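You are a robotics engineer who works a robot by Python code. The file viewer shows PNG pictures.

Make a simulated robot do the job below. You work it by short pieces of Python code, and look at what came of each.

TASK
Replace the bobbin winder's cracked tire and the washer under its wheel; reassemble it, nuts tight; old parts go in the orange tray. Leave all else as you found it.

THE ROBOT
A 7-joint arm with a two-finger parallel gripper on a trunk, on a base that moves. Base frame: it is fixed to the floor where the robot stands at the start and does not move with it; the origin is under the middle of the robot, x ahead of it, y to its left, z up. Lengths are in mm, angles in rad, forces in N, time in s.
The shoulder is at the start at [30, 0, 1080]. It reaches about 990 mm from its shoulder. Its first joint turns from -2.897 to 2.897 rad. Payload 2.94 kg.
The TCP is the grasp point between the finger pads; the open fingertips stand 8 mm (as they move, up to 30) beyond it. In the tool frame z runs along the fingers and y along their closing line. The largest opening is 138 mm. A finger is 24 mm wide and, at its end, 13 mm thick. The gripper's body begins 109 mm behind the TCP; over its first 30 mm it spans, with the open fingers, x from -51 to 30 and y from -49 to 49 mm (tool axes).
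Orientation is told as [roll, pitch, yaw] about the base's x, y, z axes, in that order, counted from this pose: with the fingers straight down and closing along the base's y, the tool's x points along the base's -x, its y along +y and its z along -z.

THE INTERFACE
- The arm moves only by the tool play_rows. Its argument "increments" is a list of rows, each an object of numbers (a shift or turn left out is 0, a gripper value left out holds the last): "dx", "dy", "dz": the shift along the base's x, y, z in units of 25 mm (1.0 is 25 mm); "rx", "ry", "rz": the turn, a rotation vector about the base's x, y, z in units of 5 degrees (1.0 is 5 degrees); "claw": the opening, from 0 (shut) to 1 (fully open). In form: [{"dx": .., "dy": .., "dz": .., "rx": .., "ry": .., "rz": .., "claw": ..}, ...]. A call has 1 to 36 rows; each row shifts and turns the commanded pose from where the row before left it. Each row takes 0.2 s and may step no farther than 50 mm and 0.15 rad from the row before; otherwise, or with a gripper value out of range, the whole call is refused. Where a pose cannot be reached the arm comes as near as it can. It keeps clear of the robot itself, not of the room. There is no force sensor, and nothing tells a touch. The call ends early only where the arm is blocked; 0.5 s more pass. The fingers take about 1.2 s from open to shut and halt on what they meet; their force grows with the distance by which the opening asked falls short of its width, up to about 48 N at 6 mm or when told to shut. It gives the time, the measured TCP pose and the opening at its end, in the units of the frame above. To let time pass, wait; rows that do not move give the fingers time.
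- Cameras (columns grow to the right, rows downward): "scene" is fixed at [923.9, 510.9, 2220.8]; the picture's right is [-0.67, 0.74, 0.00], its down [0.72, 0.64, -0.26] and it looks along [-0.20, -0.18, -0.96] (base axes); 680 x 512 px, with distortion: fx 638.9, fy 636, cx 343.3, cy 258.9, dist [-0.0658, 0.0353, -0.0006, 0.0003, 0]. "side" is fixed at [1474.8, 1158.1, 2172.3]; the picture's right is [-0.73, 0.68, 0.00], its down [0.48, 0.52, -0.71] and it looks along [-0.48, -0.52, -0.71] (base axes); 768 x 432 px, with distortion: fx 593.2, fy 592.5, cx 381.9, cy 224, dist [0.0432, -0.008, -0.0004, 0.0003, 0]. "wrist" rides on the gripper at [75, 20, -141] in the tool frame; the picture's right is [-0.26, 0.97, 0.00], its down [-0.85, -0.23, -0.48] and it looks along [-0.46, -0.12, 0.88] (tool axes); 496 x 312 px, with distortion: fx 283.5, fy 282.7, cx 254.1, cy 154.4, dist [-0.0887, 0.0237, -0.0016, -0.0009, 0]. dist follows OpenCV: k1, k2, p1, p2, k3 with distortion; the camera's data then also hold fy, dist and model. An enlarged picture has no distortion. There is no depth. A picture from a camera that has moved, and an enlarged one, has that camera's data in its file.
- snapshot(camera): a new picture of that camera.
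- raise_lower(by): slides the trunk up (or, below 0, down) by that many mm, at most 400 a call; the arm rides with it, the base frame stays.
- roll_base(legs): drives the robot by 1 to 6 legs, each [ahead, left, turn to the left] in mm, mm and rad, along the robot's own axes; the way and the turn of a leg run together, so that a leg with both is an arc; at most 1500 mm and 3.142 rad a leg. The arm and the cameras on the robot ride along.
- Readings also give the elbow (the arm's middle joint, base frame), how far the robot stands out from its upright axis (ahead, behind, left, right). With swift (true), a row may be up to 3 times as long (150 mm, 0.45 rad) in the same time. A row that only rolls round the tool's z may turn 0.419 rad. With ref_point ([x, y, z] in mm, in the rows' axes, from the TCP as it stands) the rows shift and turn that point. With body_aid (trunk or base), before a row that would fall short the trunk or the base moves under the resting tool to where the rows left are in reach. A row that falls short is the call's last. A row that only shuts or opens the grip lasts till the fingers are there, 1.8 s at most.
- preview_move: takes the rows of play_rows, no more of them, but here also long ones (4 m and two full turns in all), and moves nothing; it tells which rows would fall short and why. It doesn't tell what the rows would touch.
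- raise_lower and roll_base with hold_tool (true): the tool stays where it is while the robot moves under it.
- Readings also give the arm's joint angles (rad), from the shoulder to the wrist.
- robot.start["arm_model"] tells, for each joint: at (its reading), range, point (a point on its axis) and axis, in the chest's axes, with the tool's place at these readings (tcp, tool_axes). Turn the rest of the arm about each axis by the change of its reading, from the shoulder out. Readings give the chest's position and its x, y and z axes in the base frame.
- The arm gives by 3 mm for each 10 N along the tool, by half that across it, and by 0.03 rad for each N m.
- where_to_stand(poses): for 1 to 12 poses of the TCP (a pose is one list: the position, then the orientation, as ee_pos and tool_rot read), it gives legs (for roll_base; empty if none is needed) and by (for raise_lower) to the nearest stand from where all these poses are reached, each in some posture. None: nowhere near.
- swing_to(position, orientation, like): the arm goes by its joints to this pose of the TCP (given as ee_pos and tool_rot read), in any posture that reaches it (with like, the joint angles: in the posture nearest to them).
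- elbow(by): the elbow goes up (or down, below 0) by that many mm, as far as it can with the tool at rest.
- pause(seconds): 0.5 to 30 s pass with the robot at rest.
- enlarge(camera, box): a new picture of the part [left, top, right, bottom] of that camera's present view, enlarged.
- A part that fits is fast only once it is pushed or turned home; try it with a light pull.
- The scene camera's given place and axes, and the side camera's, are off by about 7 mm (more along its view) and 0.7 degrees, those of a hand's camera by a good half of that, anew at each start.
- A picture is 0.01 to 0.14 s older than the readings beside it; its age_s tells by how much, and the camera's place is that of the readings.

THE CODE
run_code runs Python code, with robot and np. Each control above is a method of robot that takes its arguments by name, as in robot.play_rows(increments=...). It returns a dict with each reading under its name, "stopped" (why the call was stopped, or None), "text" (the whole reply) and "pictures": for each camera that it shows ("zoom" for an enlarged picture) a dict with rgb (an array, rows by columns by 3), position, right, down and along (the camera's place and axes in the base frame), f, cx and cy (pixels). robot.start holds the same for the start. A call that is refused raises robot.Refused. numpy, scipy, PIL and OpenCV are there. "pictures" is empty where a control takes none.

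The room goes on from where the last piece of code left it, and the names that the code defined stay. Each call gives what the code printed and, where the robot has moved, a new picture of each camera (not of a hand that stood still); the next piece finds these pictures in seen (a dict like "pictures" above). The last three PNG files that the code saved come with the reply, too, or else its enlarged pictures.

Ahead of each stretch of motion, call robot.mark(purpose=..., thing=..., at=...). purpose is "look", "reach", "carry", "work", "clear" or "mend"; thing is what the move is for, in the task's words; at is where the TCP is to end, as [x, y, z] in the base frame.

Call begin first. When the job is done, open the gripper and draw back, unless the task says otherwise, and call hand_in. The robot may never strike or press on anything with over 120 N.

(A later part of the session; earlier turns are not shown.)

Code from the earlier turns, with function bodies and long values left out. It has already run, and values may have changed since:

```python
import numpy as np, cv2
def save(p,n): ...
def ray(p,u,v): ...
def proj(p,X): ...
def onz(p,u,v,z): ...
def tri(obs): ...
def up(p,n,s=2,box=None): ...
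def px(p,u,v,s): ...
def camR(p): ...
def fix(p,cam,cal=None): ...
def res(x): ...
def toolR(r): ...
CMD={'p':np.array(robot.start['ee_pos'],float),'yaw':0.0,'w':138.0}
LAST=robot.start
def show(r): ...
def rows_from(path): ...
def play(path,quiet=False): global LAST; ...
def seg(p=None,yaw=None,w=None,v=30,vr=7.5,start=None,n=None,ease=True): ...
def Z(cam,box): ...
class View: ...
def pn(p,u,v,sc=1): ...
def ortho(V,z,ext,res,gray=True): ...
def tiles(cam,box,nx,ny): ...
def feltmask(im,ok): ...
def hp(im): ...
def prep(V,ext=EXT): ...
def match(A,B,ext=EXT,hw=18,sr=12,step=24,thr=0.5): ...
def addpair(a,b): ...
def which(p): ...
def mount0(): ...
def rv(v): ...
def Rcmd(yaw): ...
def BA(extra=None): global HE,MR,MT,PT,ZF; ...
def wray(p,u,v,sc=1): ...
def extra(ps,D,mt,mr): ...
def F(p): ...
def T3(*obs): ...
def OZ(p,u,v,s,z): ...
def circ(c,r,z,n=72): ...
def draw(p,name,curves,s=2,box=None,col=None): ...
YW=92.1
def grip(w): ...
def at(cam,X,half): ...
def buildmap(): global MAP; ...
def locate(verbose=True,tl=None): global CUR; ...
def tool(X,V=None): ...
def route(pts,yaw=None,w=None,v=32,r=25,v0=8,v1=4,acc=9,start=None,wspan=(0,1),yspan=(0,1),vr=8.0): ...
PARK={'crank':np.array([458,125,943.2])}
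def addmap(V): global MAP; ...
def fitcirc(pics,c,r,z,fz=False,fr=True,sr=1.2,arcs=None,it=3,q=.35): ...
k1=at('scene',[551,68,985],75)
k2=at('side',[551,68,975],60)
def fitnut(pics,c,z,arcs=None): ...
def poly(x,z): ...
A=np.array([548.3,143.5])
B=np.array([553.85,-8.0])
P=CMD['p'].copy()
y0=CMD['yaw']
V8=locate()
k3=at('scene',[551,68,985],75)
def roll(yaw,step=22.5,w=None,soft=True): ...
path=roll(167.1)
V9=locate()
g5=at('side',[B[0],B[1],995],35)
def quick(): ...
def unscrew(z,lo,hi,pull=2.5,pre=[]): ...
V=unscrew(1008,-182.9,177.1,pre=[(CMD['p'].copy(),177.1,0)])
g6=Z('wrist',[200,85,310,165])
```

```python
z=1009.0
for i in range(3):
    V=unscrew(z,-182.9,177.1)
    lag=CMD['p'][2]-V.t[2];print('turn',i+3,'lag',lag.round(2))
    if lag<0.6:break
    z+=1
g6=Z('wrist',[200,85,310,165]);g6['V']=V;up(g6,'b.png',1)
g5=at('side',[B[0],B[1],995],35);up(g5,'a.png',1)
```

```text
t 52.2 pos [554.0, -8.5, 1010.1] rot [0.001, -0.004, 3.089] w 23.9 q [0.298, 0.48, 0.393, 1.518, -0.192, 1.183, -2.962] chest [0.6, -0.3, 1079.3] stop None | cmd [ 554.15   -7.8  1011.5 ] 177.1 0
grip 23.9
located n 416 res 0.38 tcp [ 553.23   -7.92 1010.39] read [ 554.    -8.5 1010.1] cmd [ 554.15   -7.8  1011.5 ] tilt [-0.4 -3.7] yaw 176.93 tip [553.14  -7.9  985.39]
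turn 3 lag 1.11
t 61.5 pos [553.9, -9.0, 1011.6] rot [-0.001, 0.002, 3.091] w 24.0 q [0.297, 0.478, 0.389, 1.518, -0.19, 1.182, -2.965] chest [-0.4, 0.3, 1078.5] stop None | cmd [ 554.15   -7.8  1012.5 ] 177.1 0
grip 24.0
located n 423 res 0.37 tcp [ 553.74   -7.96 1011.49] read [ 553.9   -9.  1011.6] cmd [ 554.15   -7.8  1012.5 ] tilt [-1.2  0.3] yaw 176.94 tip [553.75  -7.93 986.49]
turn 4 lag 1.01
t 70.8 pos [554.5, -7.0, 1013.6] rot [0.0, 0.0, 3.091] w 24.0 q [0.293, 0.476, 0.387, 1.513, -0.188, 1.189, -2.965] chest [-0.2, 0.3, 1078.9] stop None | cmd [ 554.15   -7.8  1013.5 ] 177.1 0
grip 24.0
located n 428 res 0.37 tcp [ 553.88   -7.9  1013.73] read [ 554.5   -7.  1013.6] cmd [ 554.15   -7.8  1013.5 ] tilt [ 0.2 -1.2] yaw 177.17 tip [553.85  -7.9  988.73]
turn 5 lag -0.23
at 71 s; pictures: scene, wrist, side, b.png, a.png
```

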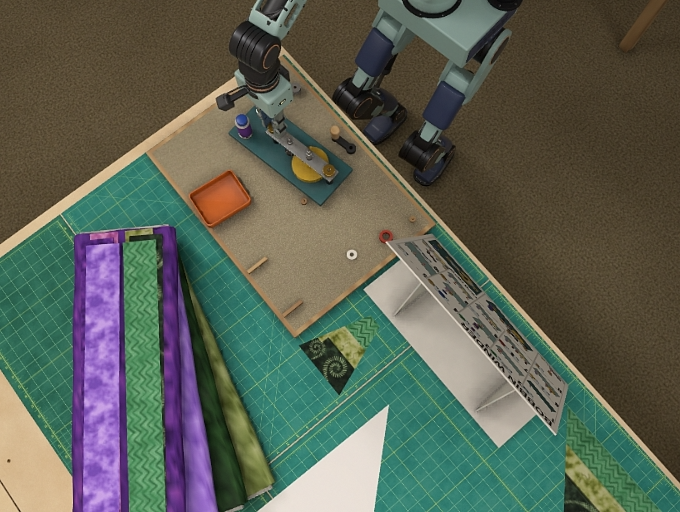

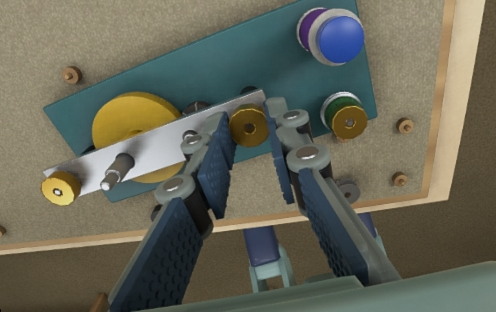

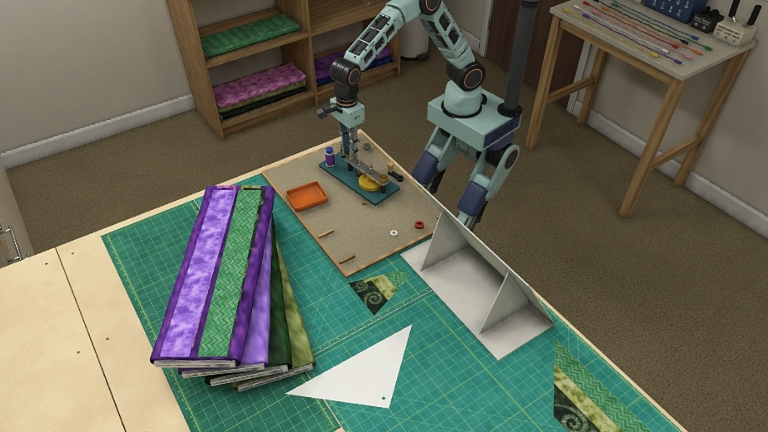

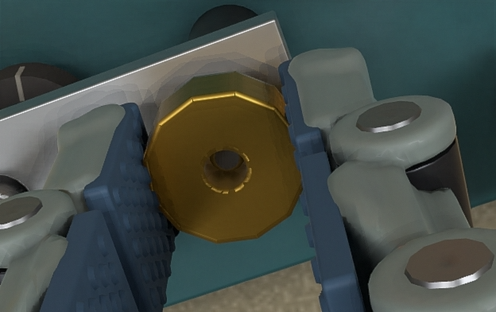

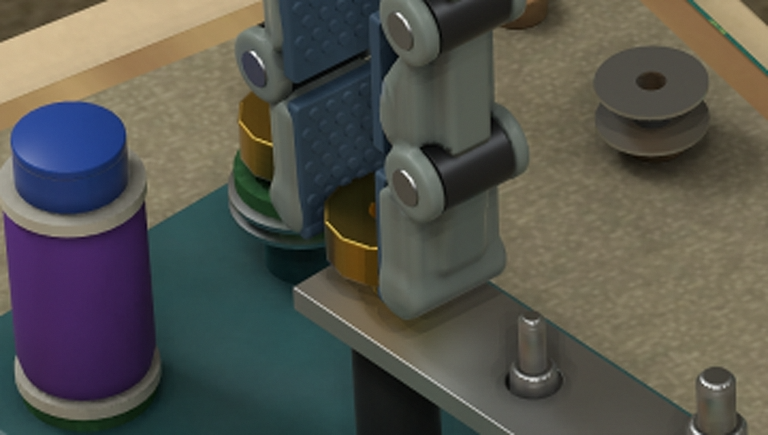

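```python
robot.mark(purpose='carry',thing='bridge nut',at=[458,5,945])
P=CMD['p'].copy()
play([(P+[0,0,dz],177.1,0) for dz in(1.5,4,7,11,16,22)])
V=quick()
g6=Z('wrist',[200,75,310,165]);g6['V']=V;up(g6,'b.png',2)
g5=at('side',[B[0],B[1],1000],35);up(g5,'a.png',2)
```

```text
t 72.2 pos [553.9, -7.6, 1036.5] rot [-0.001, 0.002, 3.087] w 24.0 q [0.297, 0.457, 0.393, 1.477, -0.18, 1.241, -2.969] chest [-0.6, 0.3, 1078.9] stop None | cmd [ 554.15   -7.8  1035.5 ] 177.1 0
located n 513 res 0.35 tcp [ 553.32   -7.59 1036.22] read [ 553.9   -7.6 1036.5] cmd [ 554.15   -7.8  1035.5 ] tilt [-1.5  1.4] yaw 176.9 tip [ 553.35   -7.56 1011.22]
at 72 s; pictures: scene, wrist, side, b.png, a.png
```

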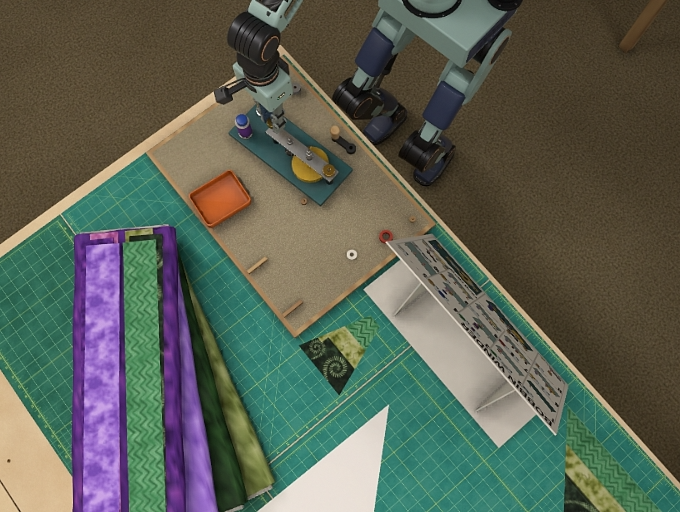

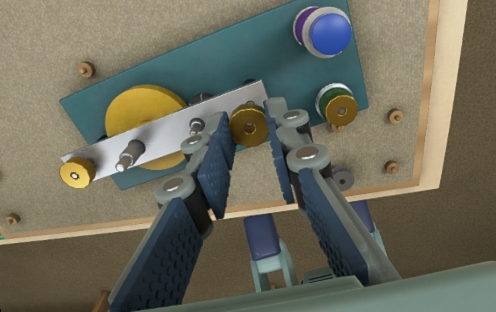

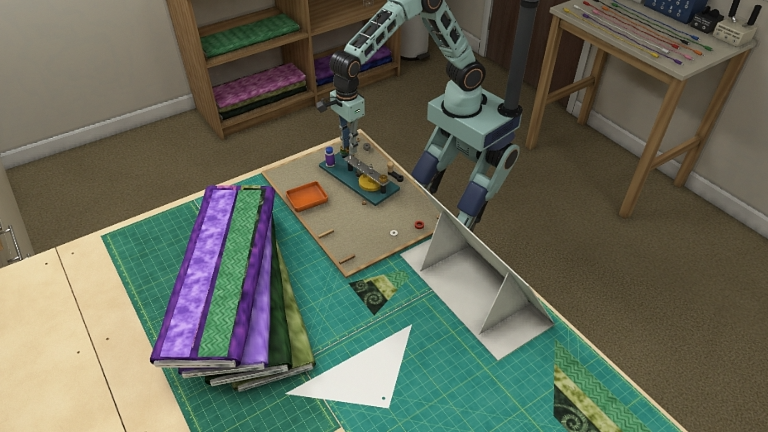

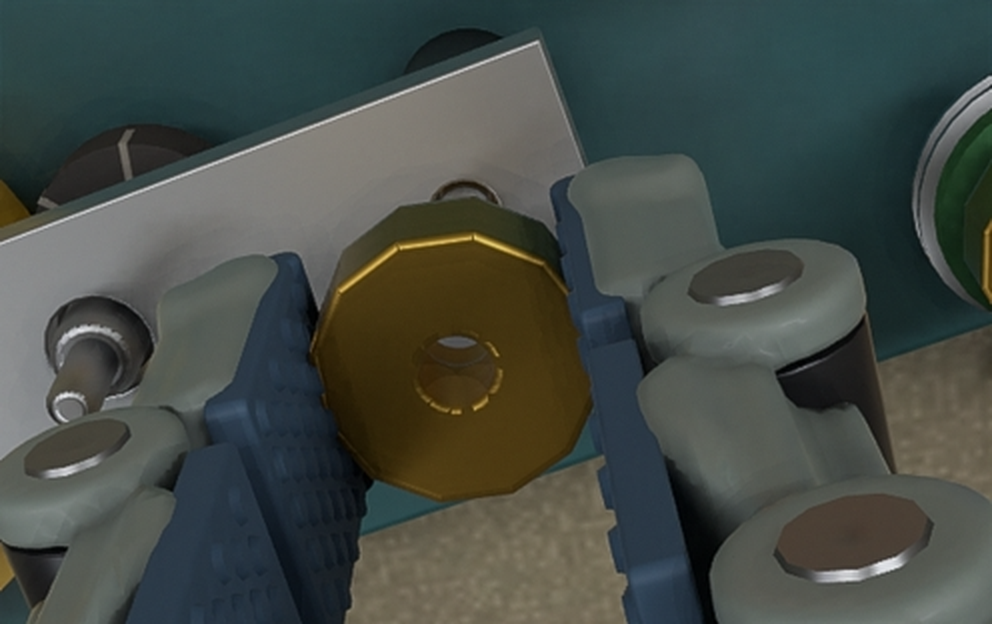

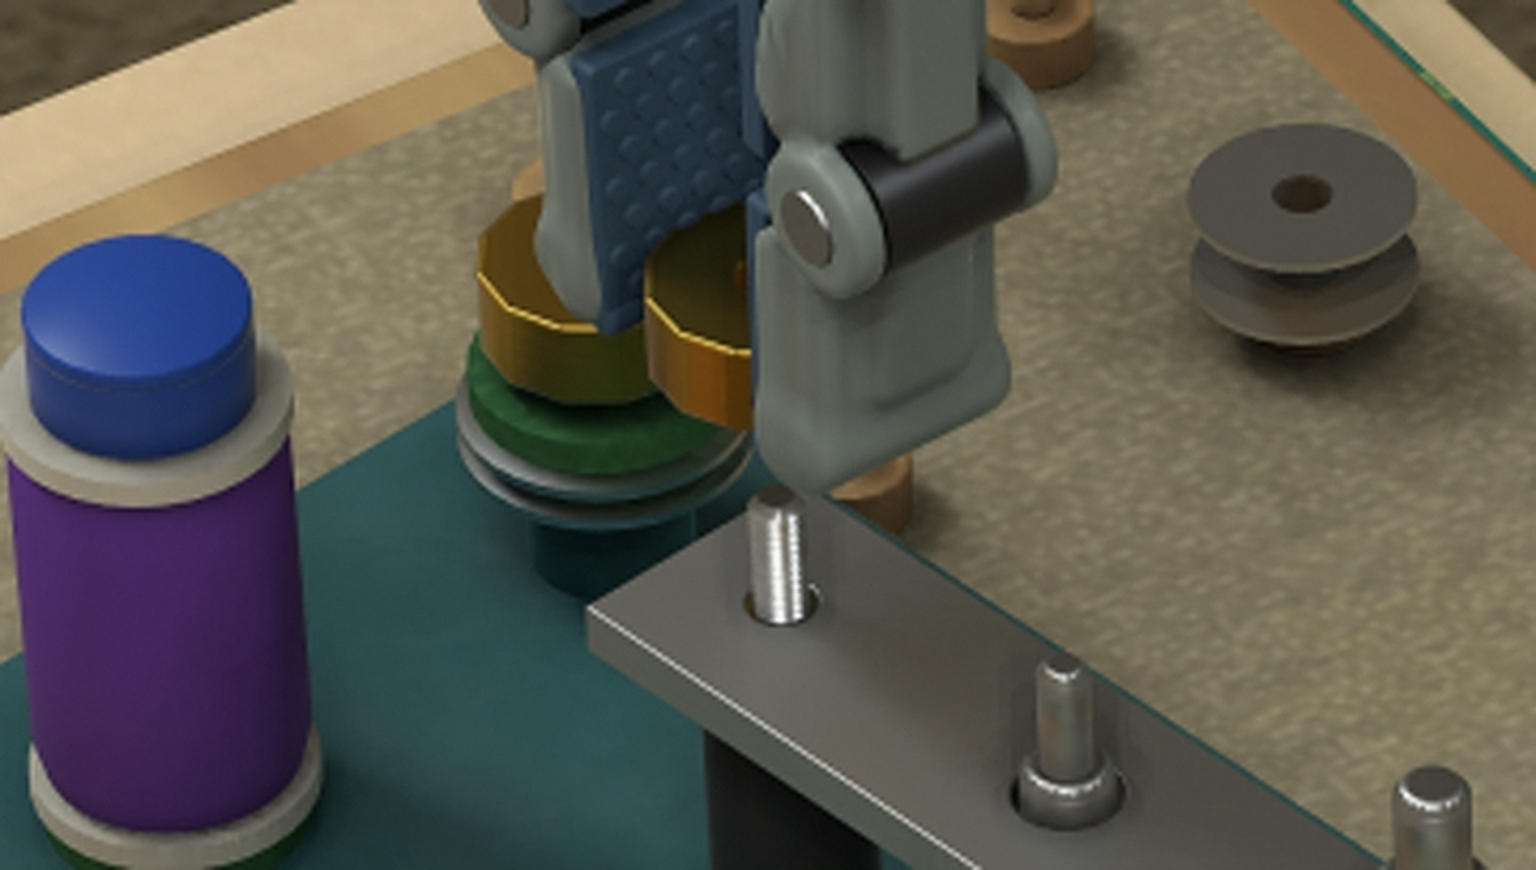

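```python
PARK['nutB']=np.array([458,5,944.5])
play(route([[458,5,1038],PARK['nutB']],yaw=YW,r=50,yspan=(0,.85),v1=2.5))
V=quick()
g5=at('side',[458,5,930],30);up(g5,'a.png',1)
g6=Z('wrist',[200,85,310,165]);g6['V']=V;up(g6,'b.png',1)
```

```text
t 75.1 pos [458.0, 4.1, 944.3] rot [0.0, 0.007, 1.601] w 24.0 q [0.141, 0.3, 0.18, 1.969, -0.077, 0.878, -1.524] chest [-0.5, 0.3, 1078.9] stop None | cmd [458.    5.  944.5] 92.1 0.0
located n 109 res 0.18 tcp [458.11   5.18 944.95] read [458.    4.1 944.3] cmd [458.    5.  944.5] tilt [-1.5  6.7] yaw 91.88 tip [458.15   5.01 919.95]
at 75 s; pictures: scene, wrist, side, a.png, b.png
```

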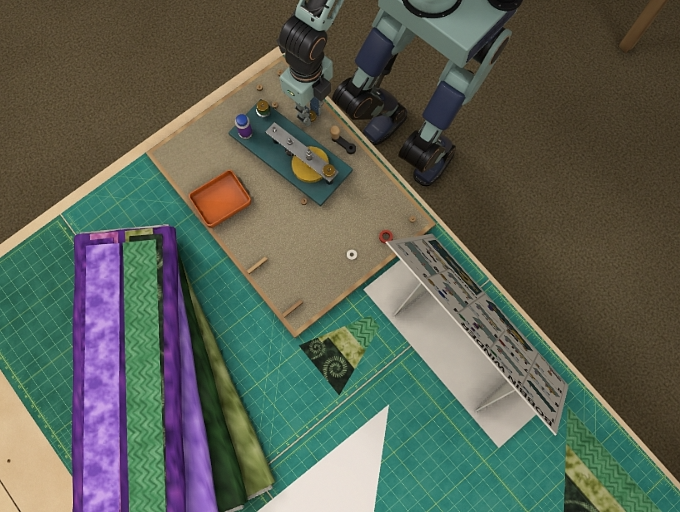

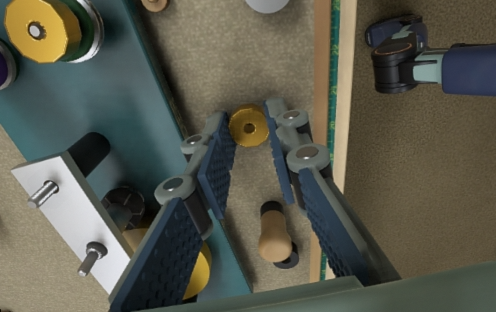

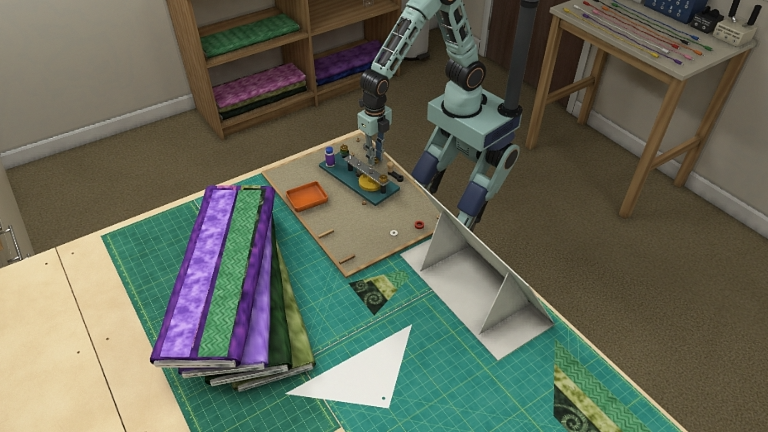

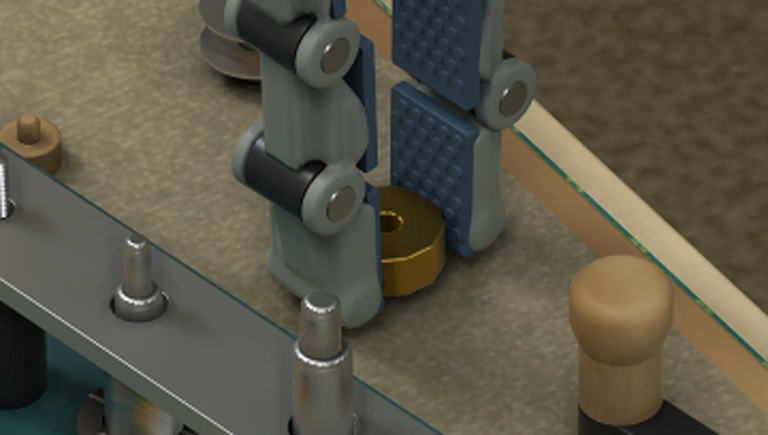

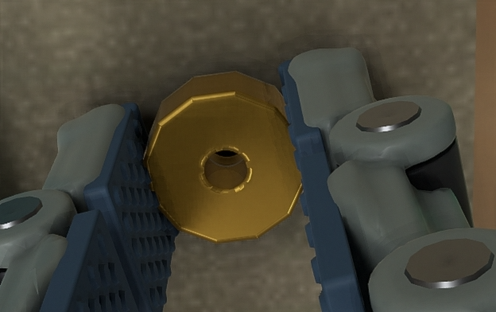

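```python
robot.mark(purpose='clear',thing='bridge nut',at=[458,5,975])
grip(36)
P=CMD['p'].copy();a0=np.r_[A+[.3,.1]]
p0=[(P+[0,0,dz],YW,36) for dz in(6,18)]
p1=route([[458,5,1055],[a0[0],a0[1],1055],[a0[0],a0[1],1024]],yaw=-155.4,w=35,r=[60,25],start=p0[-1],vr=8.4,v0=15,v1=8)
p2=[(np.array([a0[0],a0[1],z]),-155.4,35) for z in(1016,1010,1007)]
path=p0+p1+p2;print(len(path))
print(robot.preview_move(increments=rows_from(path))['text'])
robot.mark(purpose='reach',thing='second bridge nut',at=[A[0],A[1],1007])
play(path)
V=quick()
g5=at('side',[A[0],A[1],995],35);up(g5,'a.png',1)
g6=Z('wrist',[200,85,310,165]);g6['V']=V;up(g6,'b.png',1)
k4=at('side',[458,5,925],25);up(k4,'c.png',1)
```

```text
t 75.9 pos [458.0, 3.8, 944.3] rot [0.004, -0.002, 1.603] w 36.0 q [0.147, 0.304, 0.182, 1.963, -0.07, 0.887, -1.532] chest [-0.5, 0.3, 1078.9] stop None | cmd [458.    5.  944.5] 92.1 36
35
every row is in reach
t 83.4 pos [548.5, 142.9, 1006.4] rot [-0.006, 0.001, -2.715] w 36.0 q [-0.522, 0.518, -0.368, 1.466, 0.199, 1.192, 2.841] chest [-0.5, 0.3, 1078.9] stop None | cmd [ 548.6  143.6 1007. ] -155.4 35
located n 381 res 0.2 tcp [ 547.99  142.85 1007.15] read [ 548.5  142.9 1006.4] cmd [ 548.6  143.6 1007. ] tilt [-6.2  0.9] yaw -155.59 tip [547.95 143.   982.15]
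at 83 s; pictures: scene, wrist, side, a.png, b.png, c.png
```

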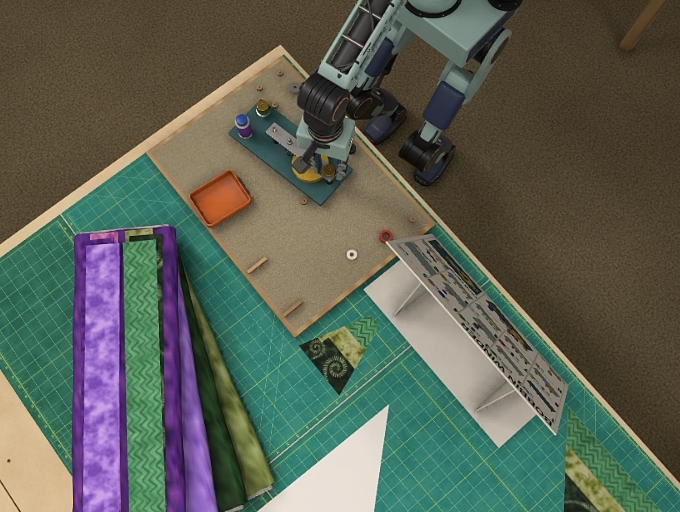

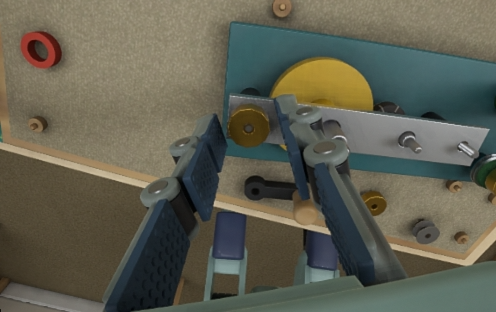

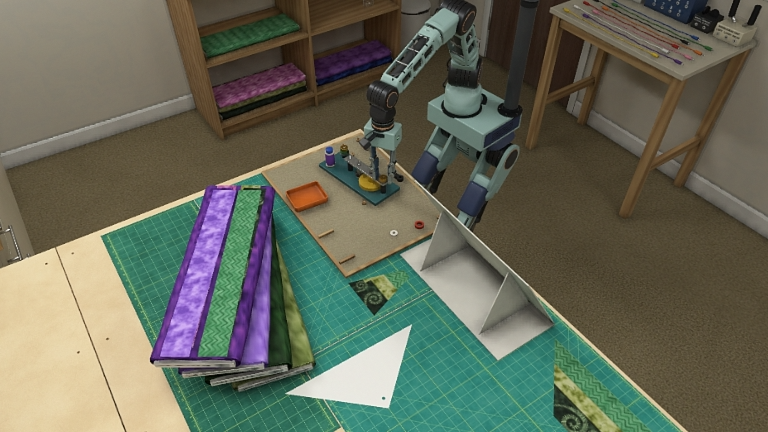

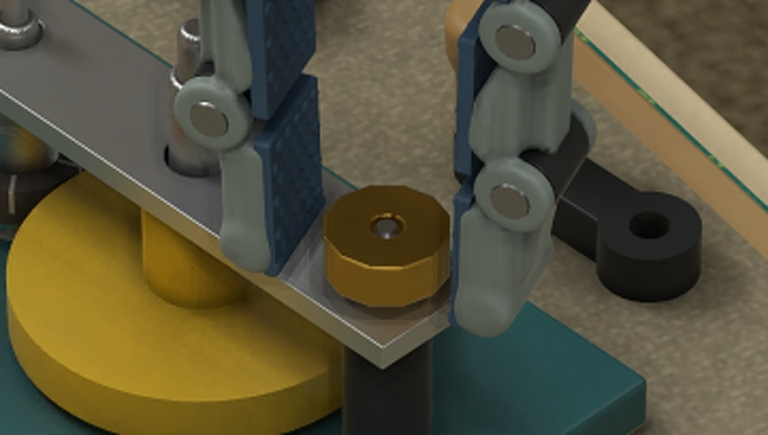

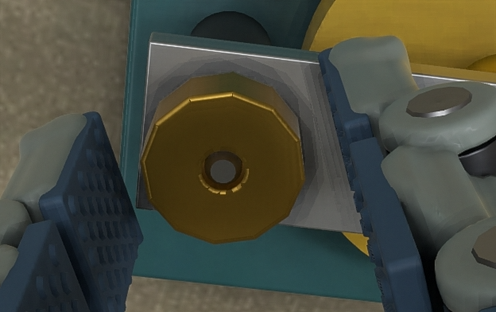

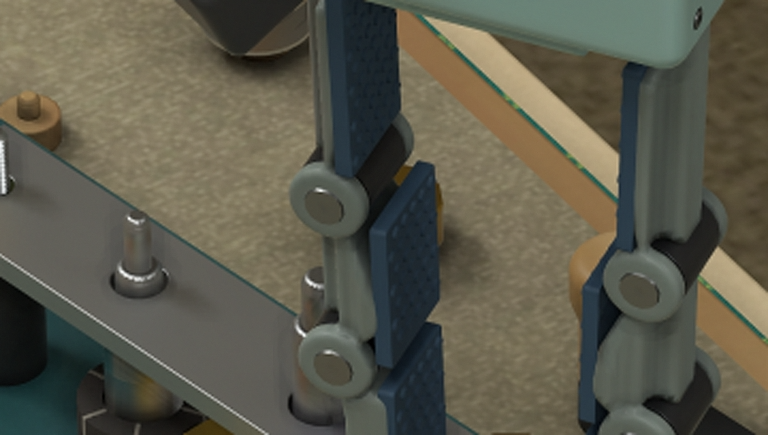

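```python
robot.mark(purpose='work',thing='second bridge nut',at=[A[0],A[1],1013])
grip(0)
P=CMD['p'].copy();y0=CMD['yaw']
a=[(P+[0,0,.5],y0+4,0),(P+[0,0,.5],y0+12,0),(P+[0,0,.5],y0+25,0)]
a+=[(P+[0,0,.5],y,0) for y in np.linspace(y0+25,184,15)[1:]]+[(P+[0,0,.5],194,0)]
print(robot.preview_move(increments=rows_from(a))['text'])
play(a);V=quick()
z=1008.0
for i in range(5):
    V=unscrew(z,-166,194)
    lag=CMD['p'][2]-V.t[2];print('turn',i+2,'lag',lag.round(2))
    if lag<0.5:break
    z+=1
g6=Z('wrist',[200,85,310,165]);g6['V']=V;up(g6,'b.png',1)
g5=at('side',[A[0],A[1],995],35);up(g5,'a.png',1)
```

```text
t 84.1 pos [548.4, 143.2, 1006.2] rot [-0.006, 0.001, -2.715] w 23.8 q [-0.522, 0.518, -0.368, 1.468, 0.199, 1.192, 2.841] chest [-0.5, 0.4, 1078.9] stop None | cmd [ 548.6  143.6 1007. ] -155.4 0
every row is in reach
t 88.1 pos [548.6, 143.1, 1008.0] rot [-0.002, -0.002, -2.898] w 23.8 q [0.278, 0.627, 0.831, 1.464, -0.471, 1.258, -2.782] chest [-0.5, 0.4, 1078.9] stop None | cmd [ 548.6  143.6 1007.5] 194 0
located n 379 res 0.26 tcp [ 547.85  143.33 1007.98] read [ 548.6  143.1 1008. ] cmd [ 548.6  143.6 1007.5] tilt [-2.1 -1. ] yaw -166.13 tip [547.81 143.38 982.98]
t 97.4 pos [549.0, 143.2, 1008.4] rot [0.0, -0.002, -2.902] w 24.1 q [0.265, 0.62, 0.812, 1.461, -0.459, 1.26, -2.787] chest [-0.2, 0.4, 1078.7] stop None | cmd [ 548.6  143.6 1010.5] 194.0 0
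grip 24.1
located n 382 res 0.26 tcp [ 548.11  143.44 1008.85] read [ 549.   143.2 1008.4] cmd [ 548.6  143.6 1010.5] tilt [ 0.  -2.4] yaw -166.24 tip [548.05 143.42 983.85]
turn 2 lag 1.65
t 106.7 pos [548.7, 142.5, 1012.0] rot [-0.002, -0.003, -2.895] w 23.8 q [0.264, 0.618, 0.808, 1.454, -0.454, 1.265, -2.798] chest [-0.2, 0.3, 1078.2] stop None | cmd [ 548.6  143.6 1011.5] 194.0 0
grip 23.8
located n 381 res 0.26 tcp [ 548.34  143.44 1010.04] read [ 548.7  142.5 1012. ] cmd [ 548.6  143.6 1011.5] tilt [-2.5 -4.7] yaw -165.99 tip [548.21 143.48 985.04]
turn 3 lag 1.46
t 115.9 pos [550.6, 144.3, 1011.3] rot [-0.001, -0.003, -2.896] w 24.3 q [0.264, 0.616, 0.808, 1.454, -0.45, 1.265, -2.798] chest [-0.3, 0.5, 1078.2] stop None | cmd [ 548.6  143.6 1012.5] 194.0 0
grip 24.3
located n 383 res 0.26 tcp [ 548.17  143.37 1010.73] read [ 550.6  144.3 1011.3] cmd [ 548.6  143.6 1012.5] tilt [-3.1 -3.8] yaw -166.17 tip [548.06 143.42 985.73]
turn 4 lag 1.77
t 125.1 pos [549.6, 141.4, 1014.3] rot [0.001, 0.002, -2.898] w 23.9 q [0.26, 0.609, 0.801, 1.454, -0.445, 1.265, -2.801] chest [-0.5, 0.3, 1078.2] stop None | cmd [ 548.6  143.6 1013.5] 194.0 0
grip 23.9
located n 390 res 0.27 tcp [ 548.15  142.79 1013.65] read [ 549.6  141.4 1014.3] cmd [ 548.6  143.6 1013.5] tilt [-0.7  0.2] yaw -166.11 tip [548.16 142.81 988.65]
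turn 5 lag -0.15
at 125 s; pictures: scene, wrist, side, b.png, a.png
```

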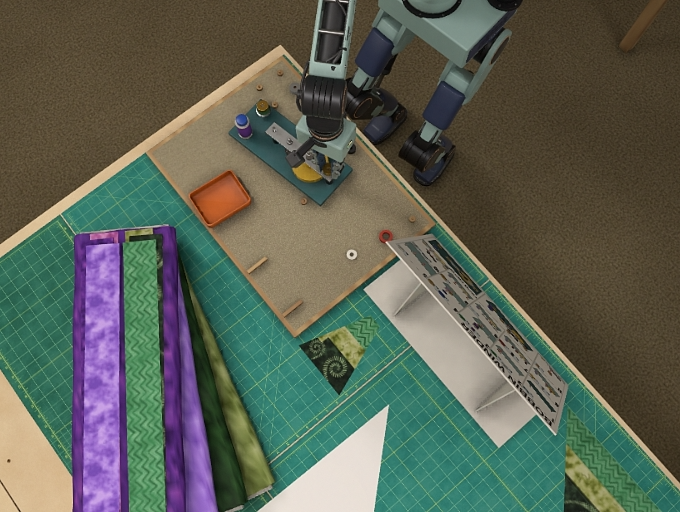

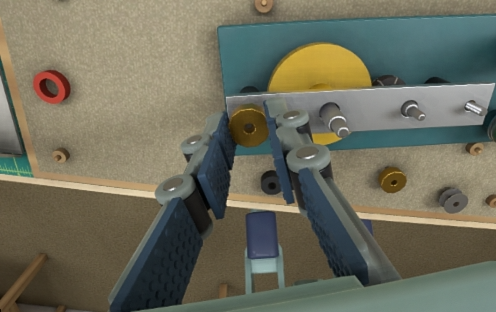

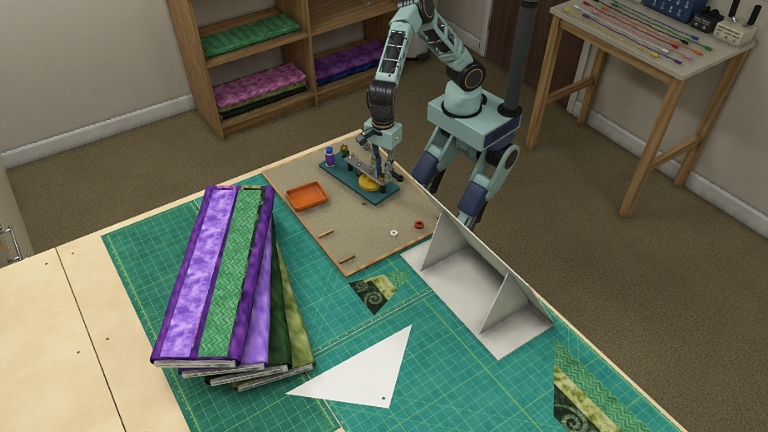

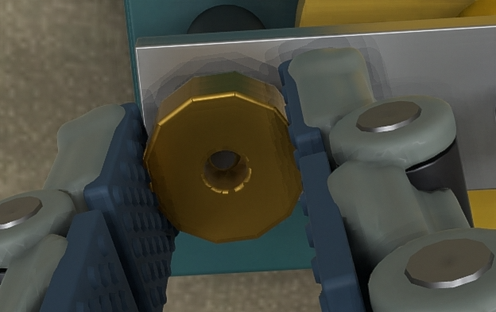

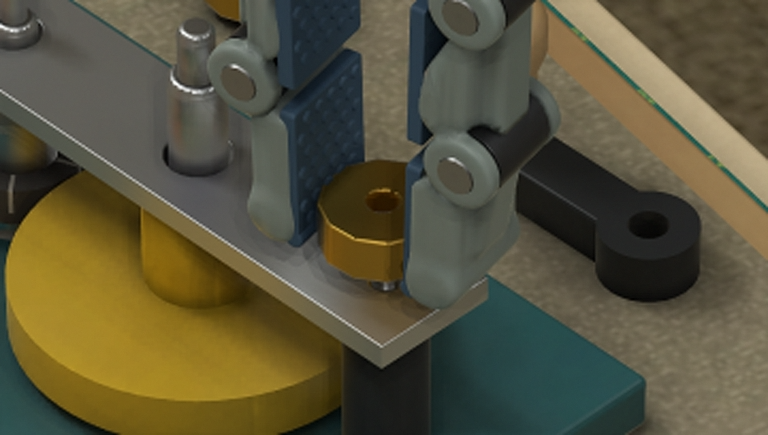

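```python
PARK['nutA']=np.array([585,205,944.7])
robot.mark(purpose='carry',thing='second bridge nut',at=list(PARK['nutA']))
P=CMD['p'].copy()
p0=[(P+[0,0,dz],194,0) for dz in(1.5,4,7,11,17)]
p1=route([P+[0,0,26],[585,205,1036],PARK['nutA']],yaw=YW,r=[8,45],yspan=(0,.85),v1=2.5,start=p0[-1])
play(p0+p1)
V=quick()
g5=at('side',[585,205,930],30);up(g5,'a.png',1)
g6=Z('wrist',[200,85,310,165]);g6['V']=V;up(g6,'b.png',1)
k4=at('side',[458,5,925],25);up(k4,'c.png',1)
```

```text
t 129.5 pos [586.1, 204.2, 945.9] rot [0.0, 0.0, 1.607] w 23.9 q [-0.124, 0.735, 0.38, 1.293, -0.274, 1.164, -1.084] chest [-0.5, 0.3, 1078.2] stop None | cmd [585.  205.  944.7] 92.1 0.0
located n 542 res 0.24 tcp [584.79 204.4  945.25] read [586.1 204.2 945.9] cmd [585.  205.  944.7] tilt [-0.2 -0.1] yaw 92.04 tip [584.79 204.4  920.25]
at 129 s; pictures: scene, wrist, side, a.png, b.png, c.png
```

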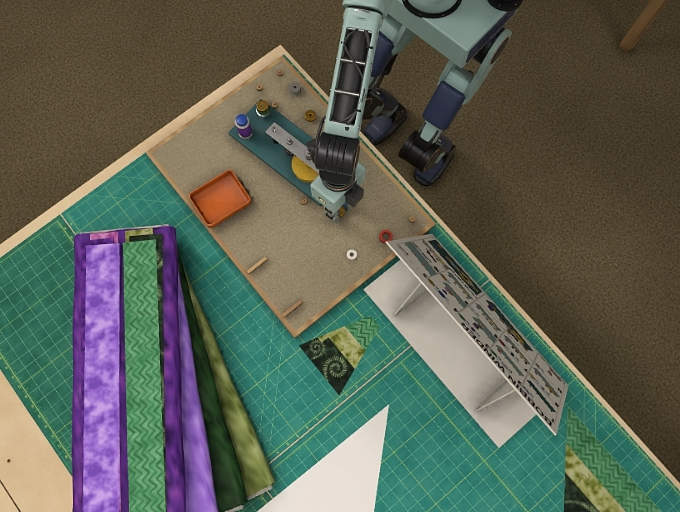

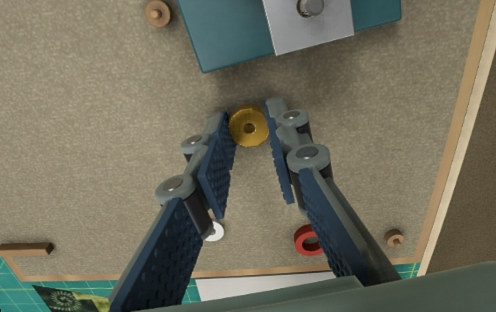

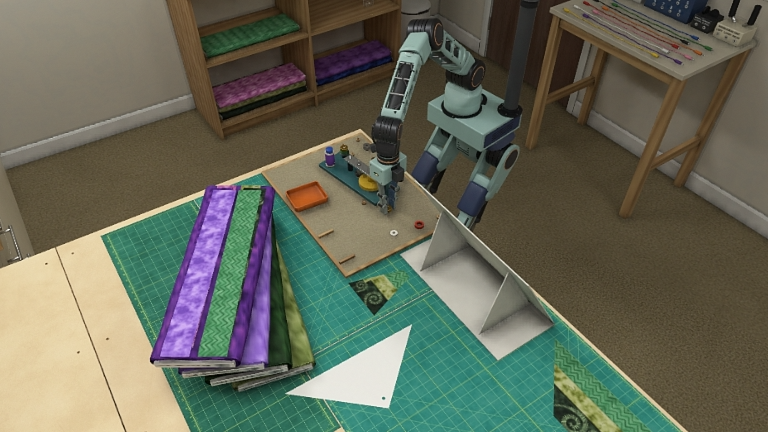

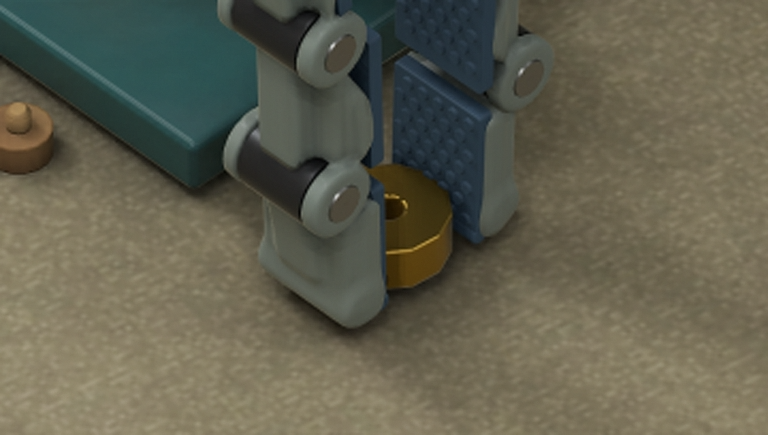

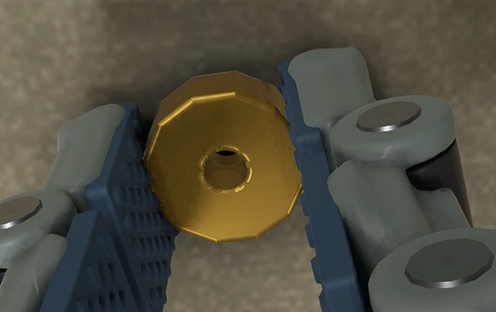

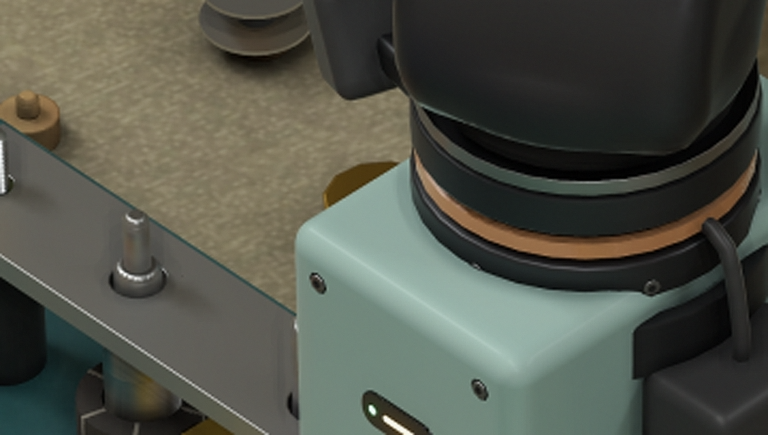

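```python
def height(p,u,v,s,xy):
    o,d=ray(*px(F(p),u,v,s));t=((np.array(xy)-o[:2])@d[:2])/(d[:2]@d[:2]);return (o+d*t)[2].round(2)
c1=T3((k1,1087,974,2),(k2,1143,773,2));print(c1,height(k2,1143,807,2,c1[0][:2]))
c2=T3((k1,1220,828,2),(k2,1299,676,2));print(c2,height(k2,1299,706,2,c2[0][:2]))
c3=T3((k1,154,246,2),(k2,248,175,2));print(c3,height(k2,248,207,2,c3[0][:2]))
robot.mark(purpose='clear',thing='second bridge nut',at=[585,205,975])
grip(36)
BR=(A+B)/2
robot.mark(purpose='reach',thing='bridge',at=[BR[0],BR[1],998.4])
b0=BR+[.3,.3]
play(route([[585,205,1052],[b0[0],b0[1],1052],[b0[0],b0[1],1000]],w=42,r=[45,22]))
V=locate()
g5=at('side',[BR[0],BR[1],985],35);up(g5,'a.png',2)
g6=Z('wrist',[170,20,340,250]);g6['V']=V;up(g6,'b.png',2)
```

```text
(array([563.03, 158.31, 979.76]), array([0.06, 0.06])) 973.71
(array([533.28, 157.01, 978.51]), array([0.07, 0.07])) 973.16
(array([568.87, -21.2 , 978.02]), array([0.14, 0.14])) 972.28
t 130.0 pos [586.3, 204.1, 945.9] rot [0.0, 0.0, 1.607] w 35.7 q [-0.124, 0.735, 0.38, 1.293, -0.274, 1.164, -1.084] chest [-0.5, 0.3, 1078.2] stop None | cmd [585.  205.  944.7] 92.1 36
t 132.9 pos [551.9, 67.8, 998.2] rot [-0.001, 0.0, 1.607] w 41.3 q [0.141, 0.494, 0.377, 1.529, -0.192, 1.155, -1.335] chest [-0.5, 0.3, 1078.2] stop None | cmd [ 551.38   68.05 1000.  ] 92.1 42.0
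located n 557 res 0.21 tcp [551.5   68.25 999.46] read [551.9  67.8 998.2] cmd [ 551.38   68.05 1000.  ] tilt [-1.8 -0.1] yaw 92.08 tip [551.54  68.26 974.46]
at 133 s; pictures: scene, wrist, side, a.png, b.png
```

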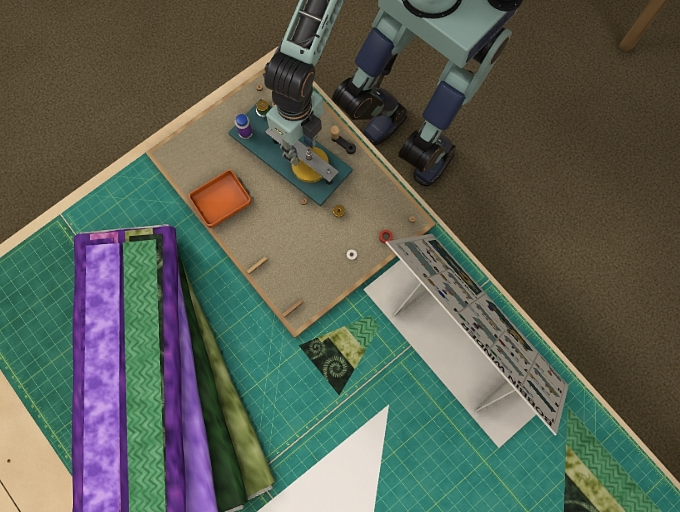

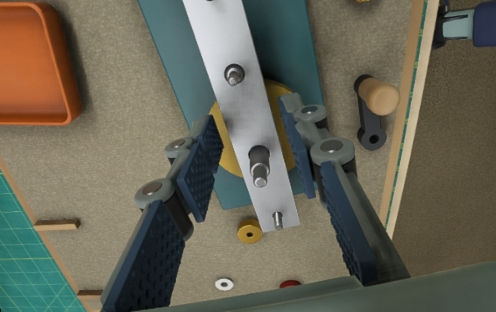

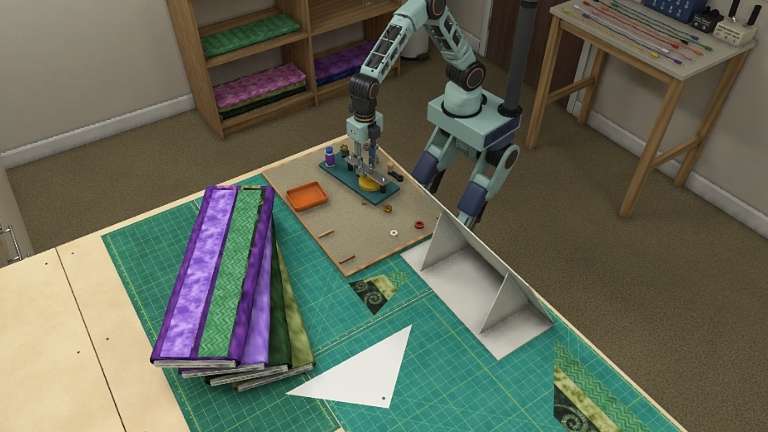

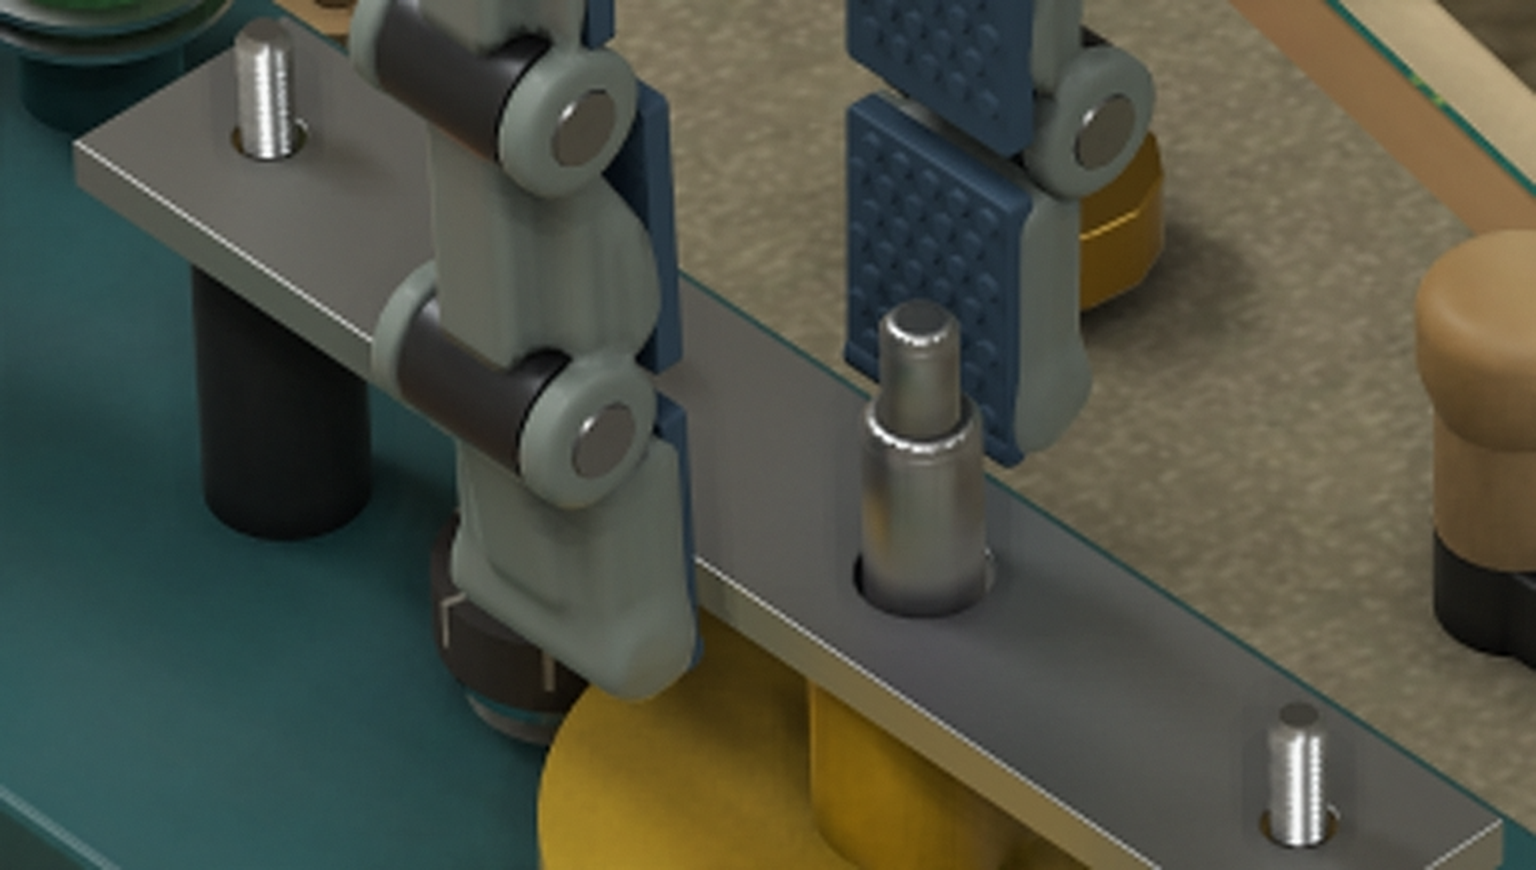

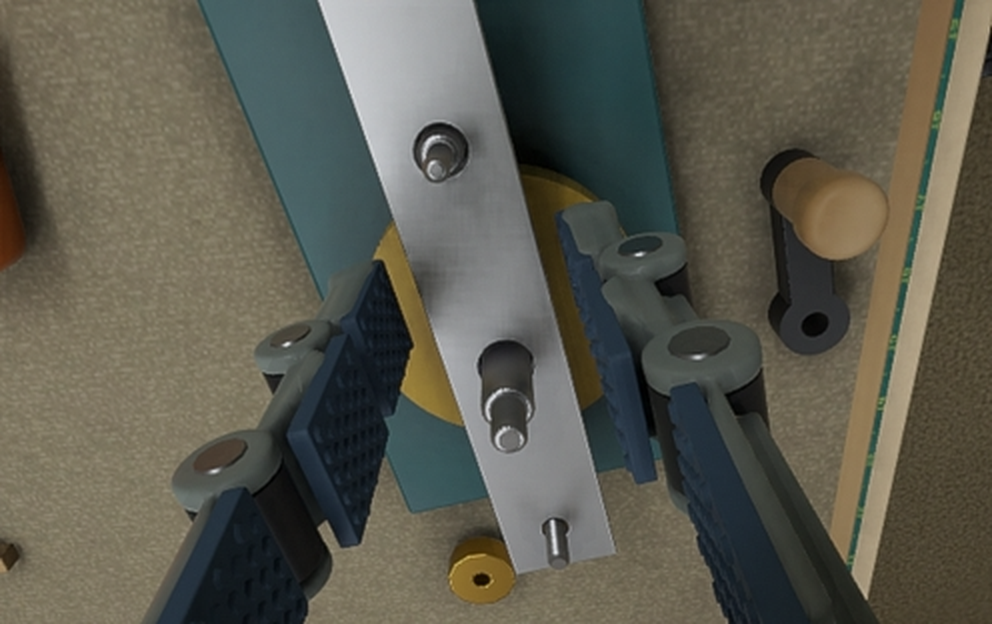

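```python
play([(CMD['p']+[-.3,-.2,-1.4],YW,42)],quiet=True)
grip(0)
Vb0=locate()
gb0=Z('wrist',[170,20,340,250]);gb0['V']=Vb0
robot.mark(purpose='carry',thing='bridge',at=[650,160,942])
P=CMD['p'].copy()
play([(P+[0,0,dz],YW,0) for dz in(1.5,4,8,13,19,26,34,42,48)])
Vb1=locate()
g5=at('side',[BR[0],BR[1],1000],65);up(g5,'a.png',2)
gb1=Z('wrist',[170,20,340,250]);gb1['V']=Vb1;up(gb1,'b.png',2)
```

```text
t 134.1 pos [551.2, 67.8, 997.9] rot [-0.001, 0.0, 1.607] w 29.8 q [0.141, 0.494, 0.377, 1.531, -0.192, 1.152, -1.335] chest [-0.5, 0.3, 1078.2] stop None | cmd [551.08  67.85 998.6 ] 92.1 0
located n 567 res 0.23 tcp [551.51  68.14 998.51] read [551.2  67.8 997.9] cmd [551.08  67.85 998.6 ] tilt [-2.7 -0.2] yaw 92.06 tip [551.57  68.15 973.51]
t 136.3 pos [551.1, 66.9, 1046.8] rot [-0.001, 0.0, 1.607] w 29.8 q [0.147, 0.452, 0.386, 1.449, -0.173, 1.272, -1.351] chest [-0.5, 0.3, 1078.2] stop None | cmd [ 551.08   67.85 1046.6 ] 92.1 0
located n 616 res 0.25 tcp [ 550.53   67.89 1047.22] read [ 551.1   66.9 1046.8] cmd [ 551.08   67.85 1046.6 ] tilt [-2.7 -0.4] yaw 92.07 tip [ 550.6    67.9  1022.22]
at 136 s; pictures: scene, wrist, side, a.png, b.png
```

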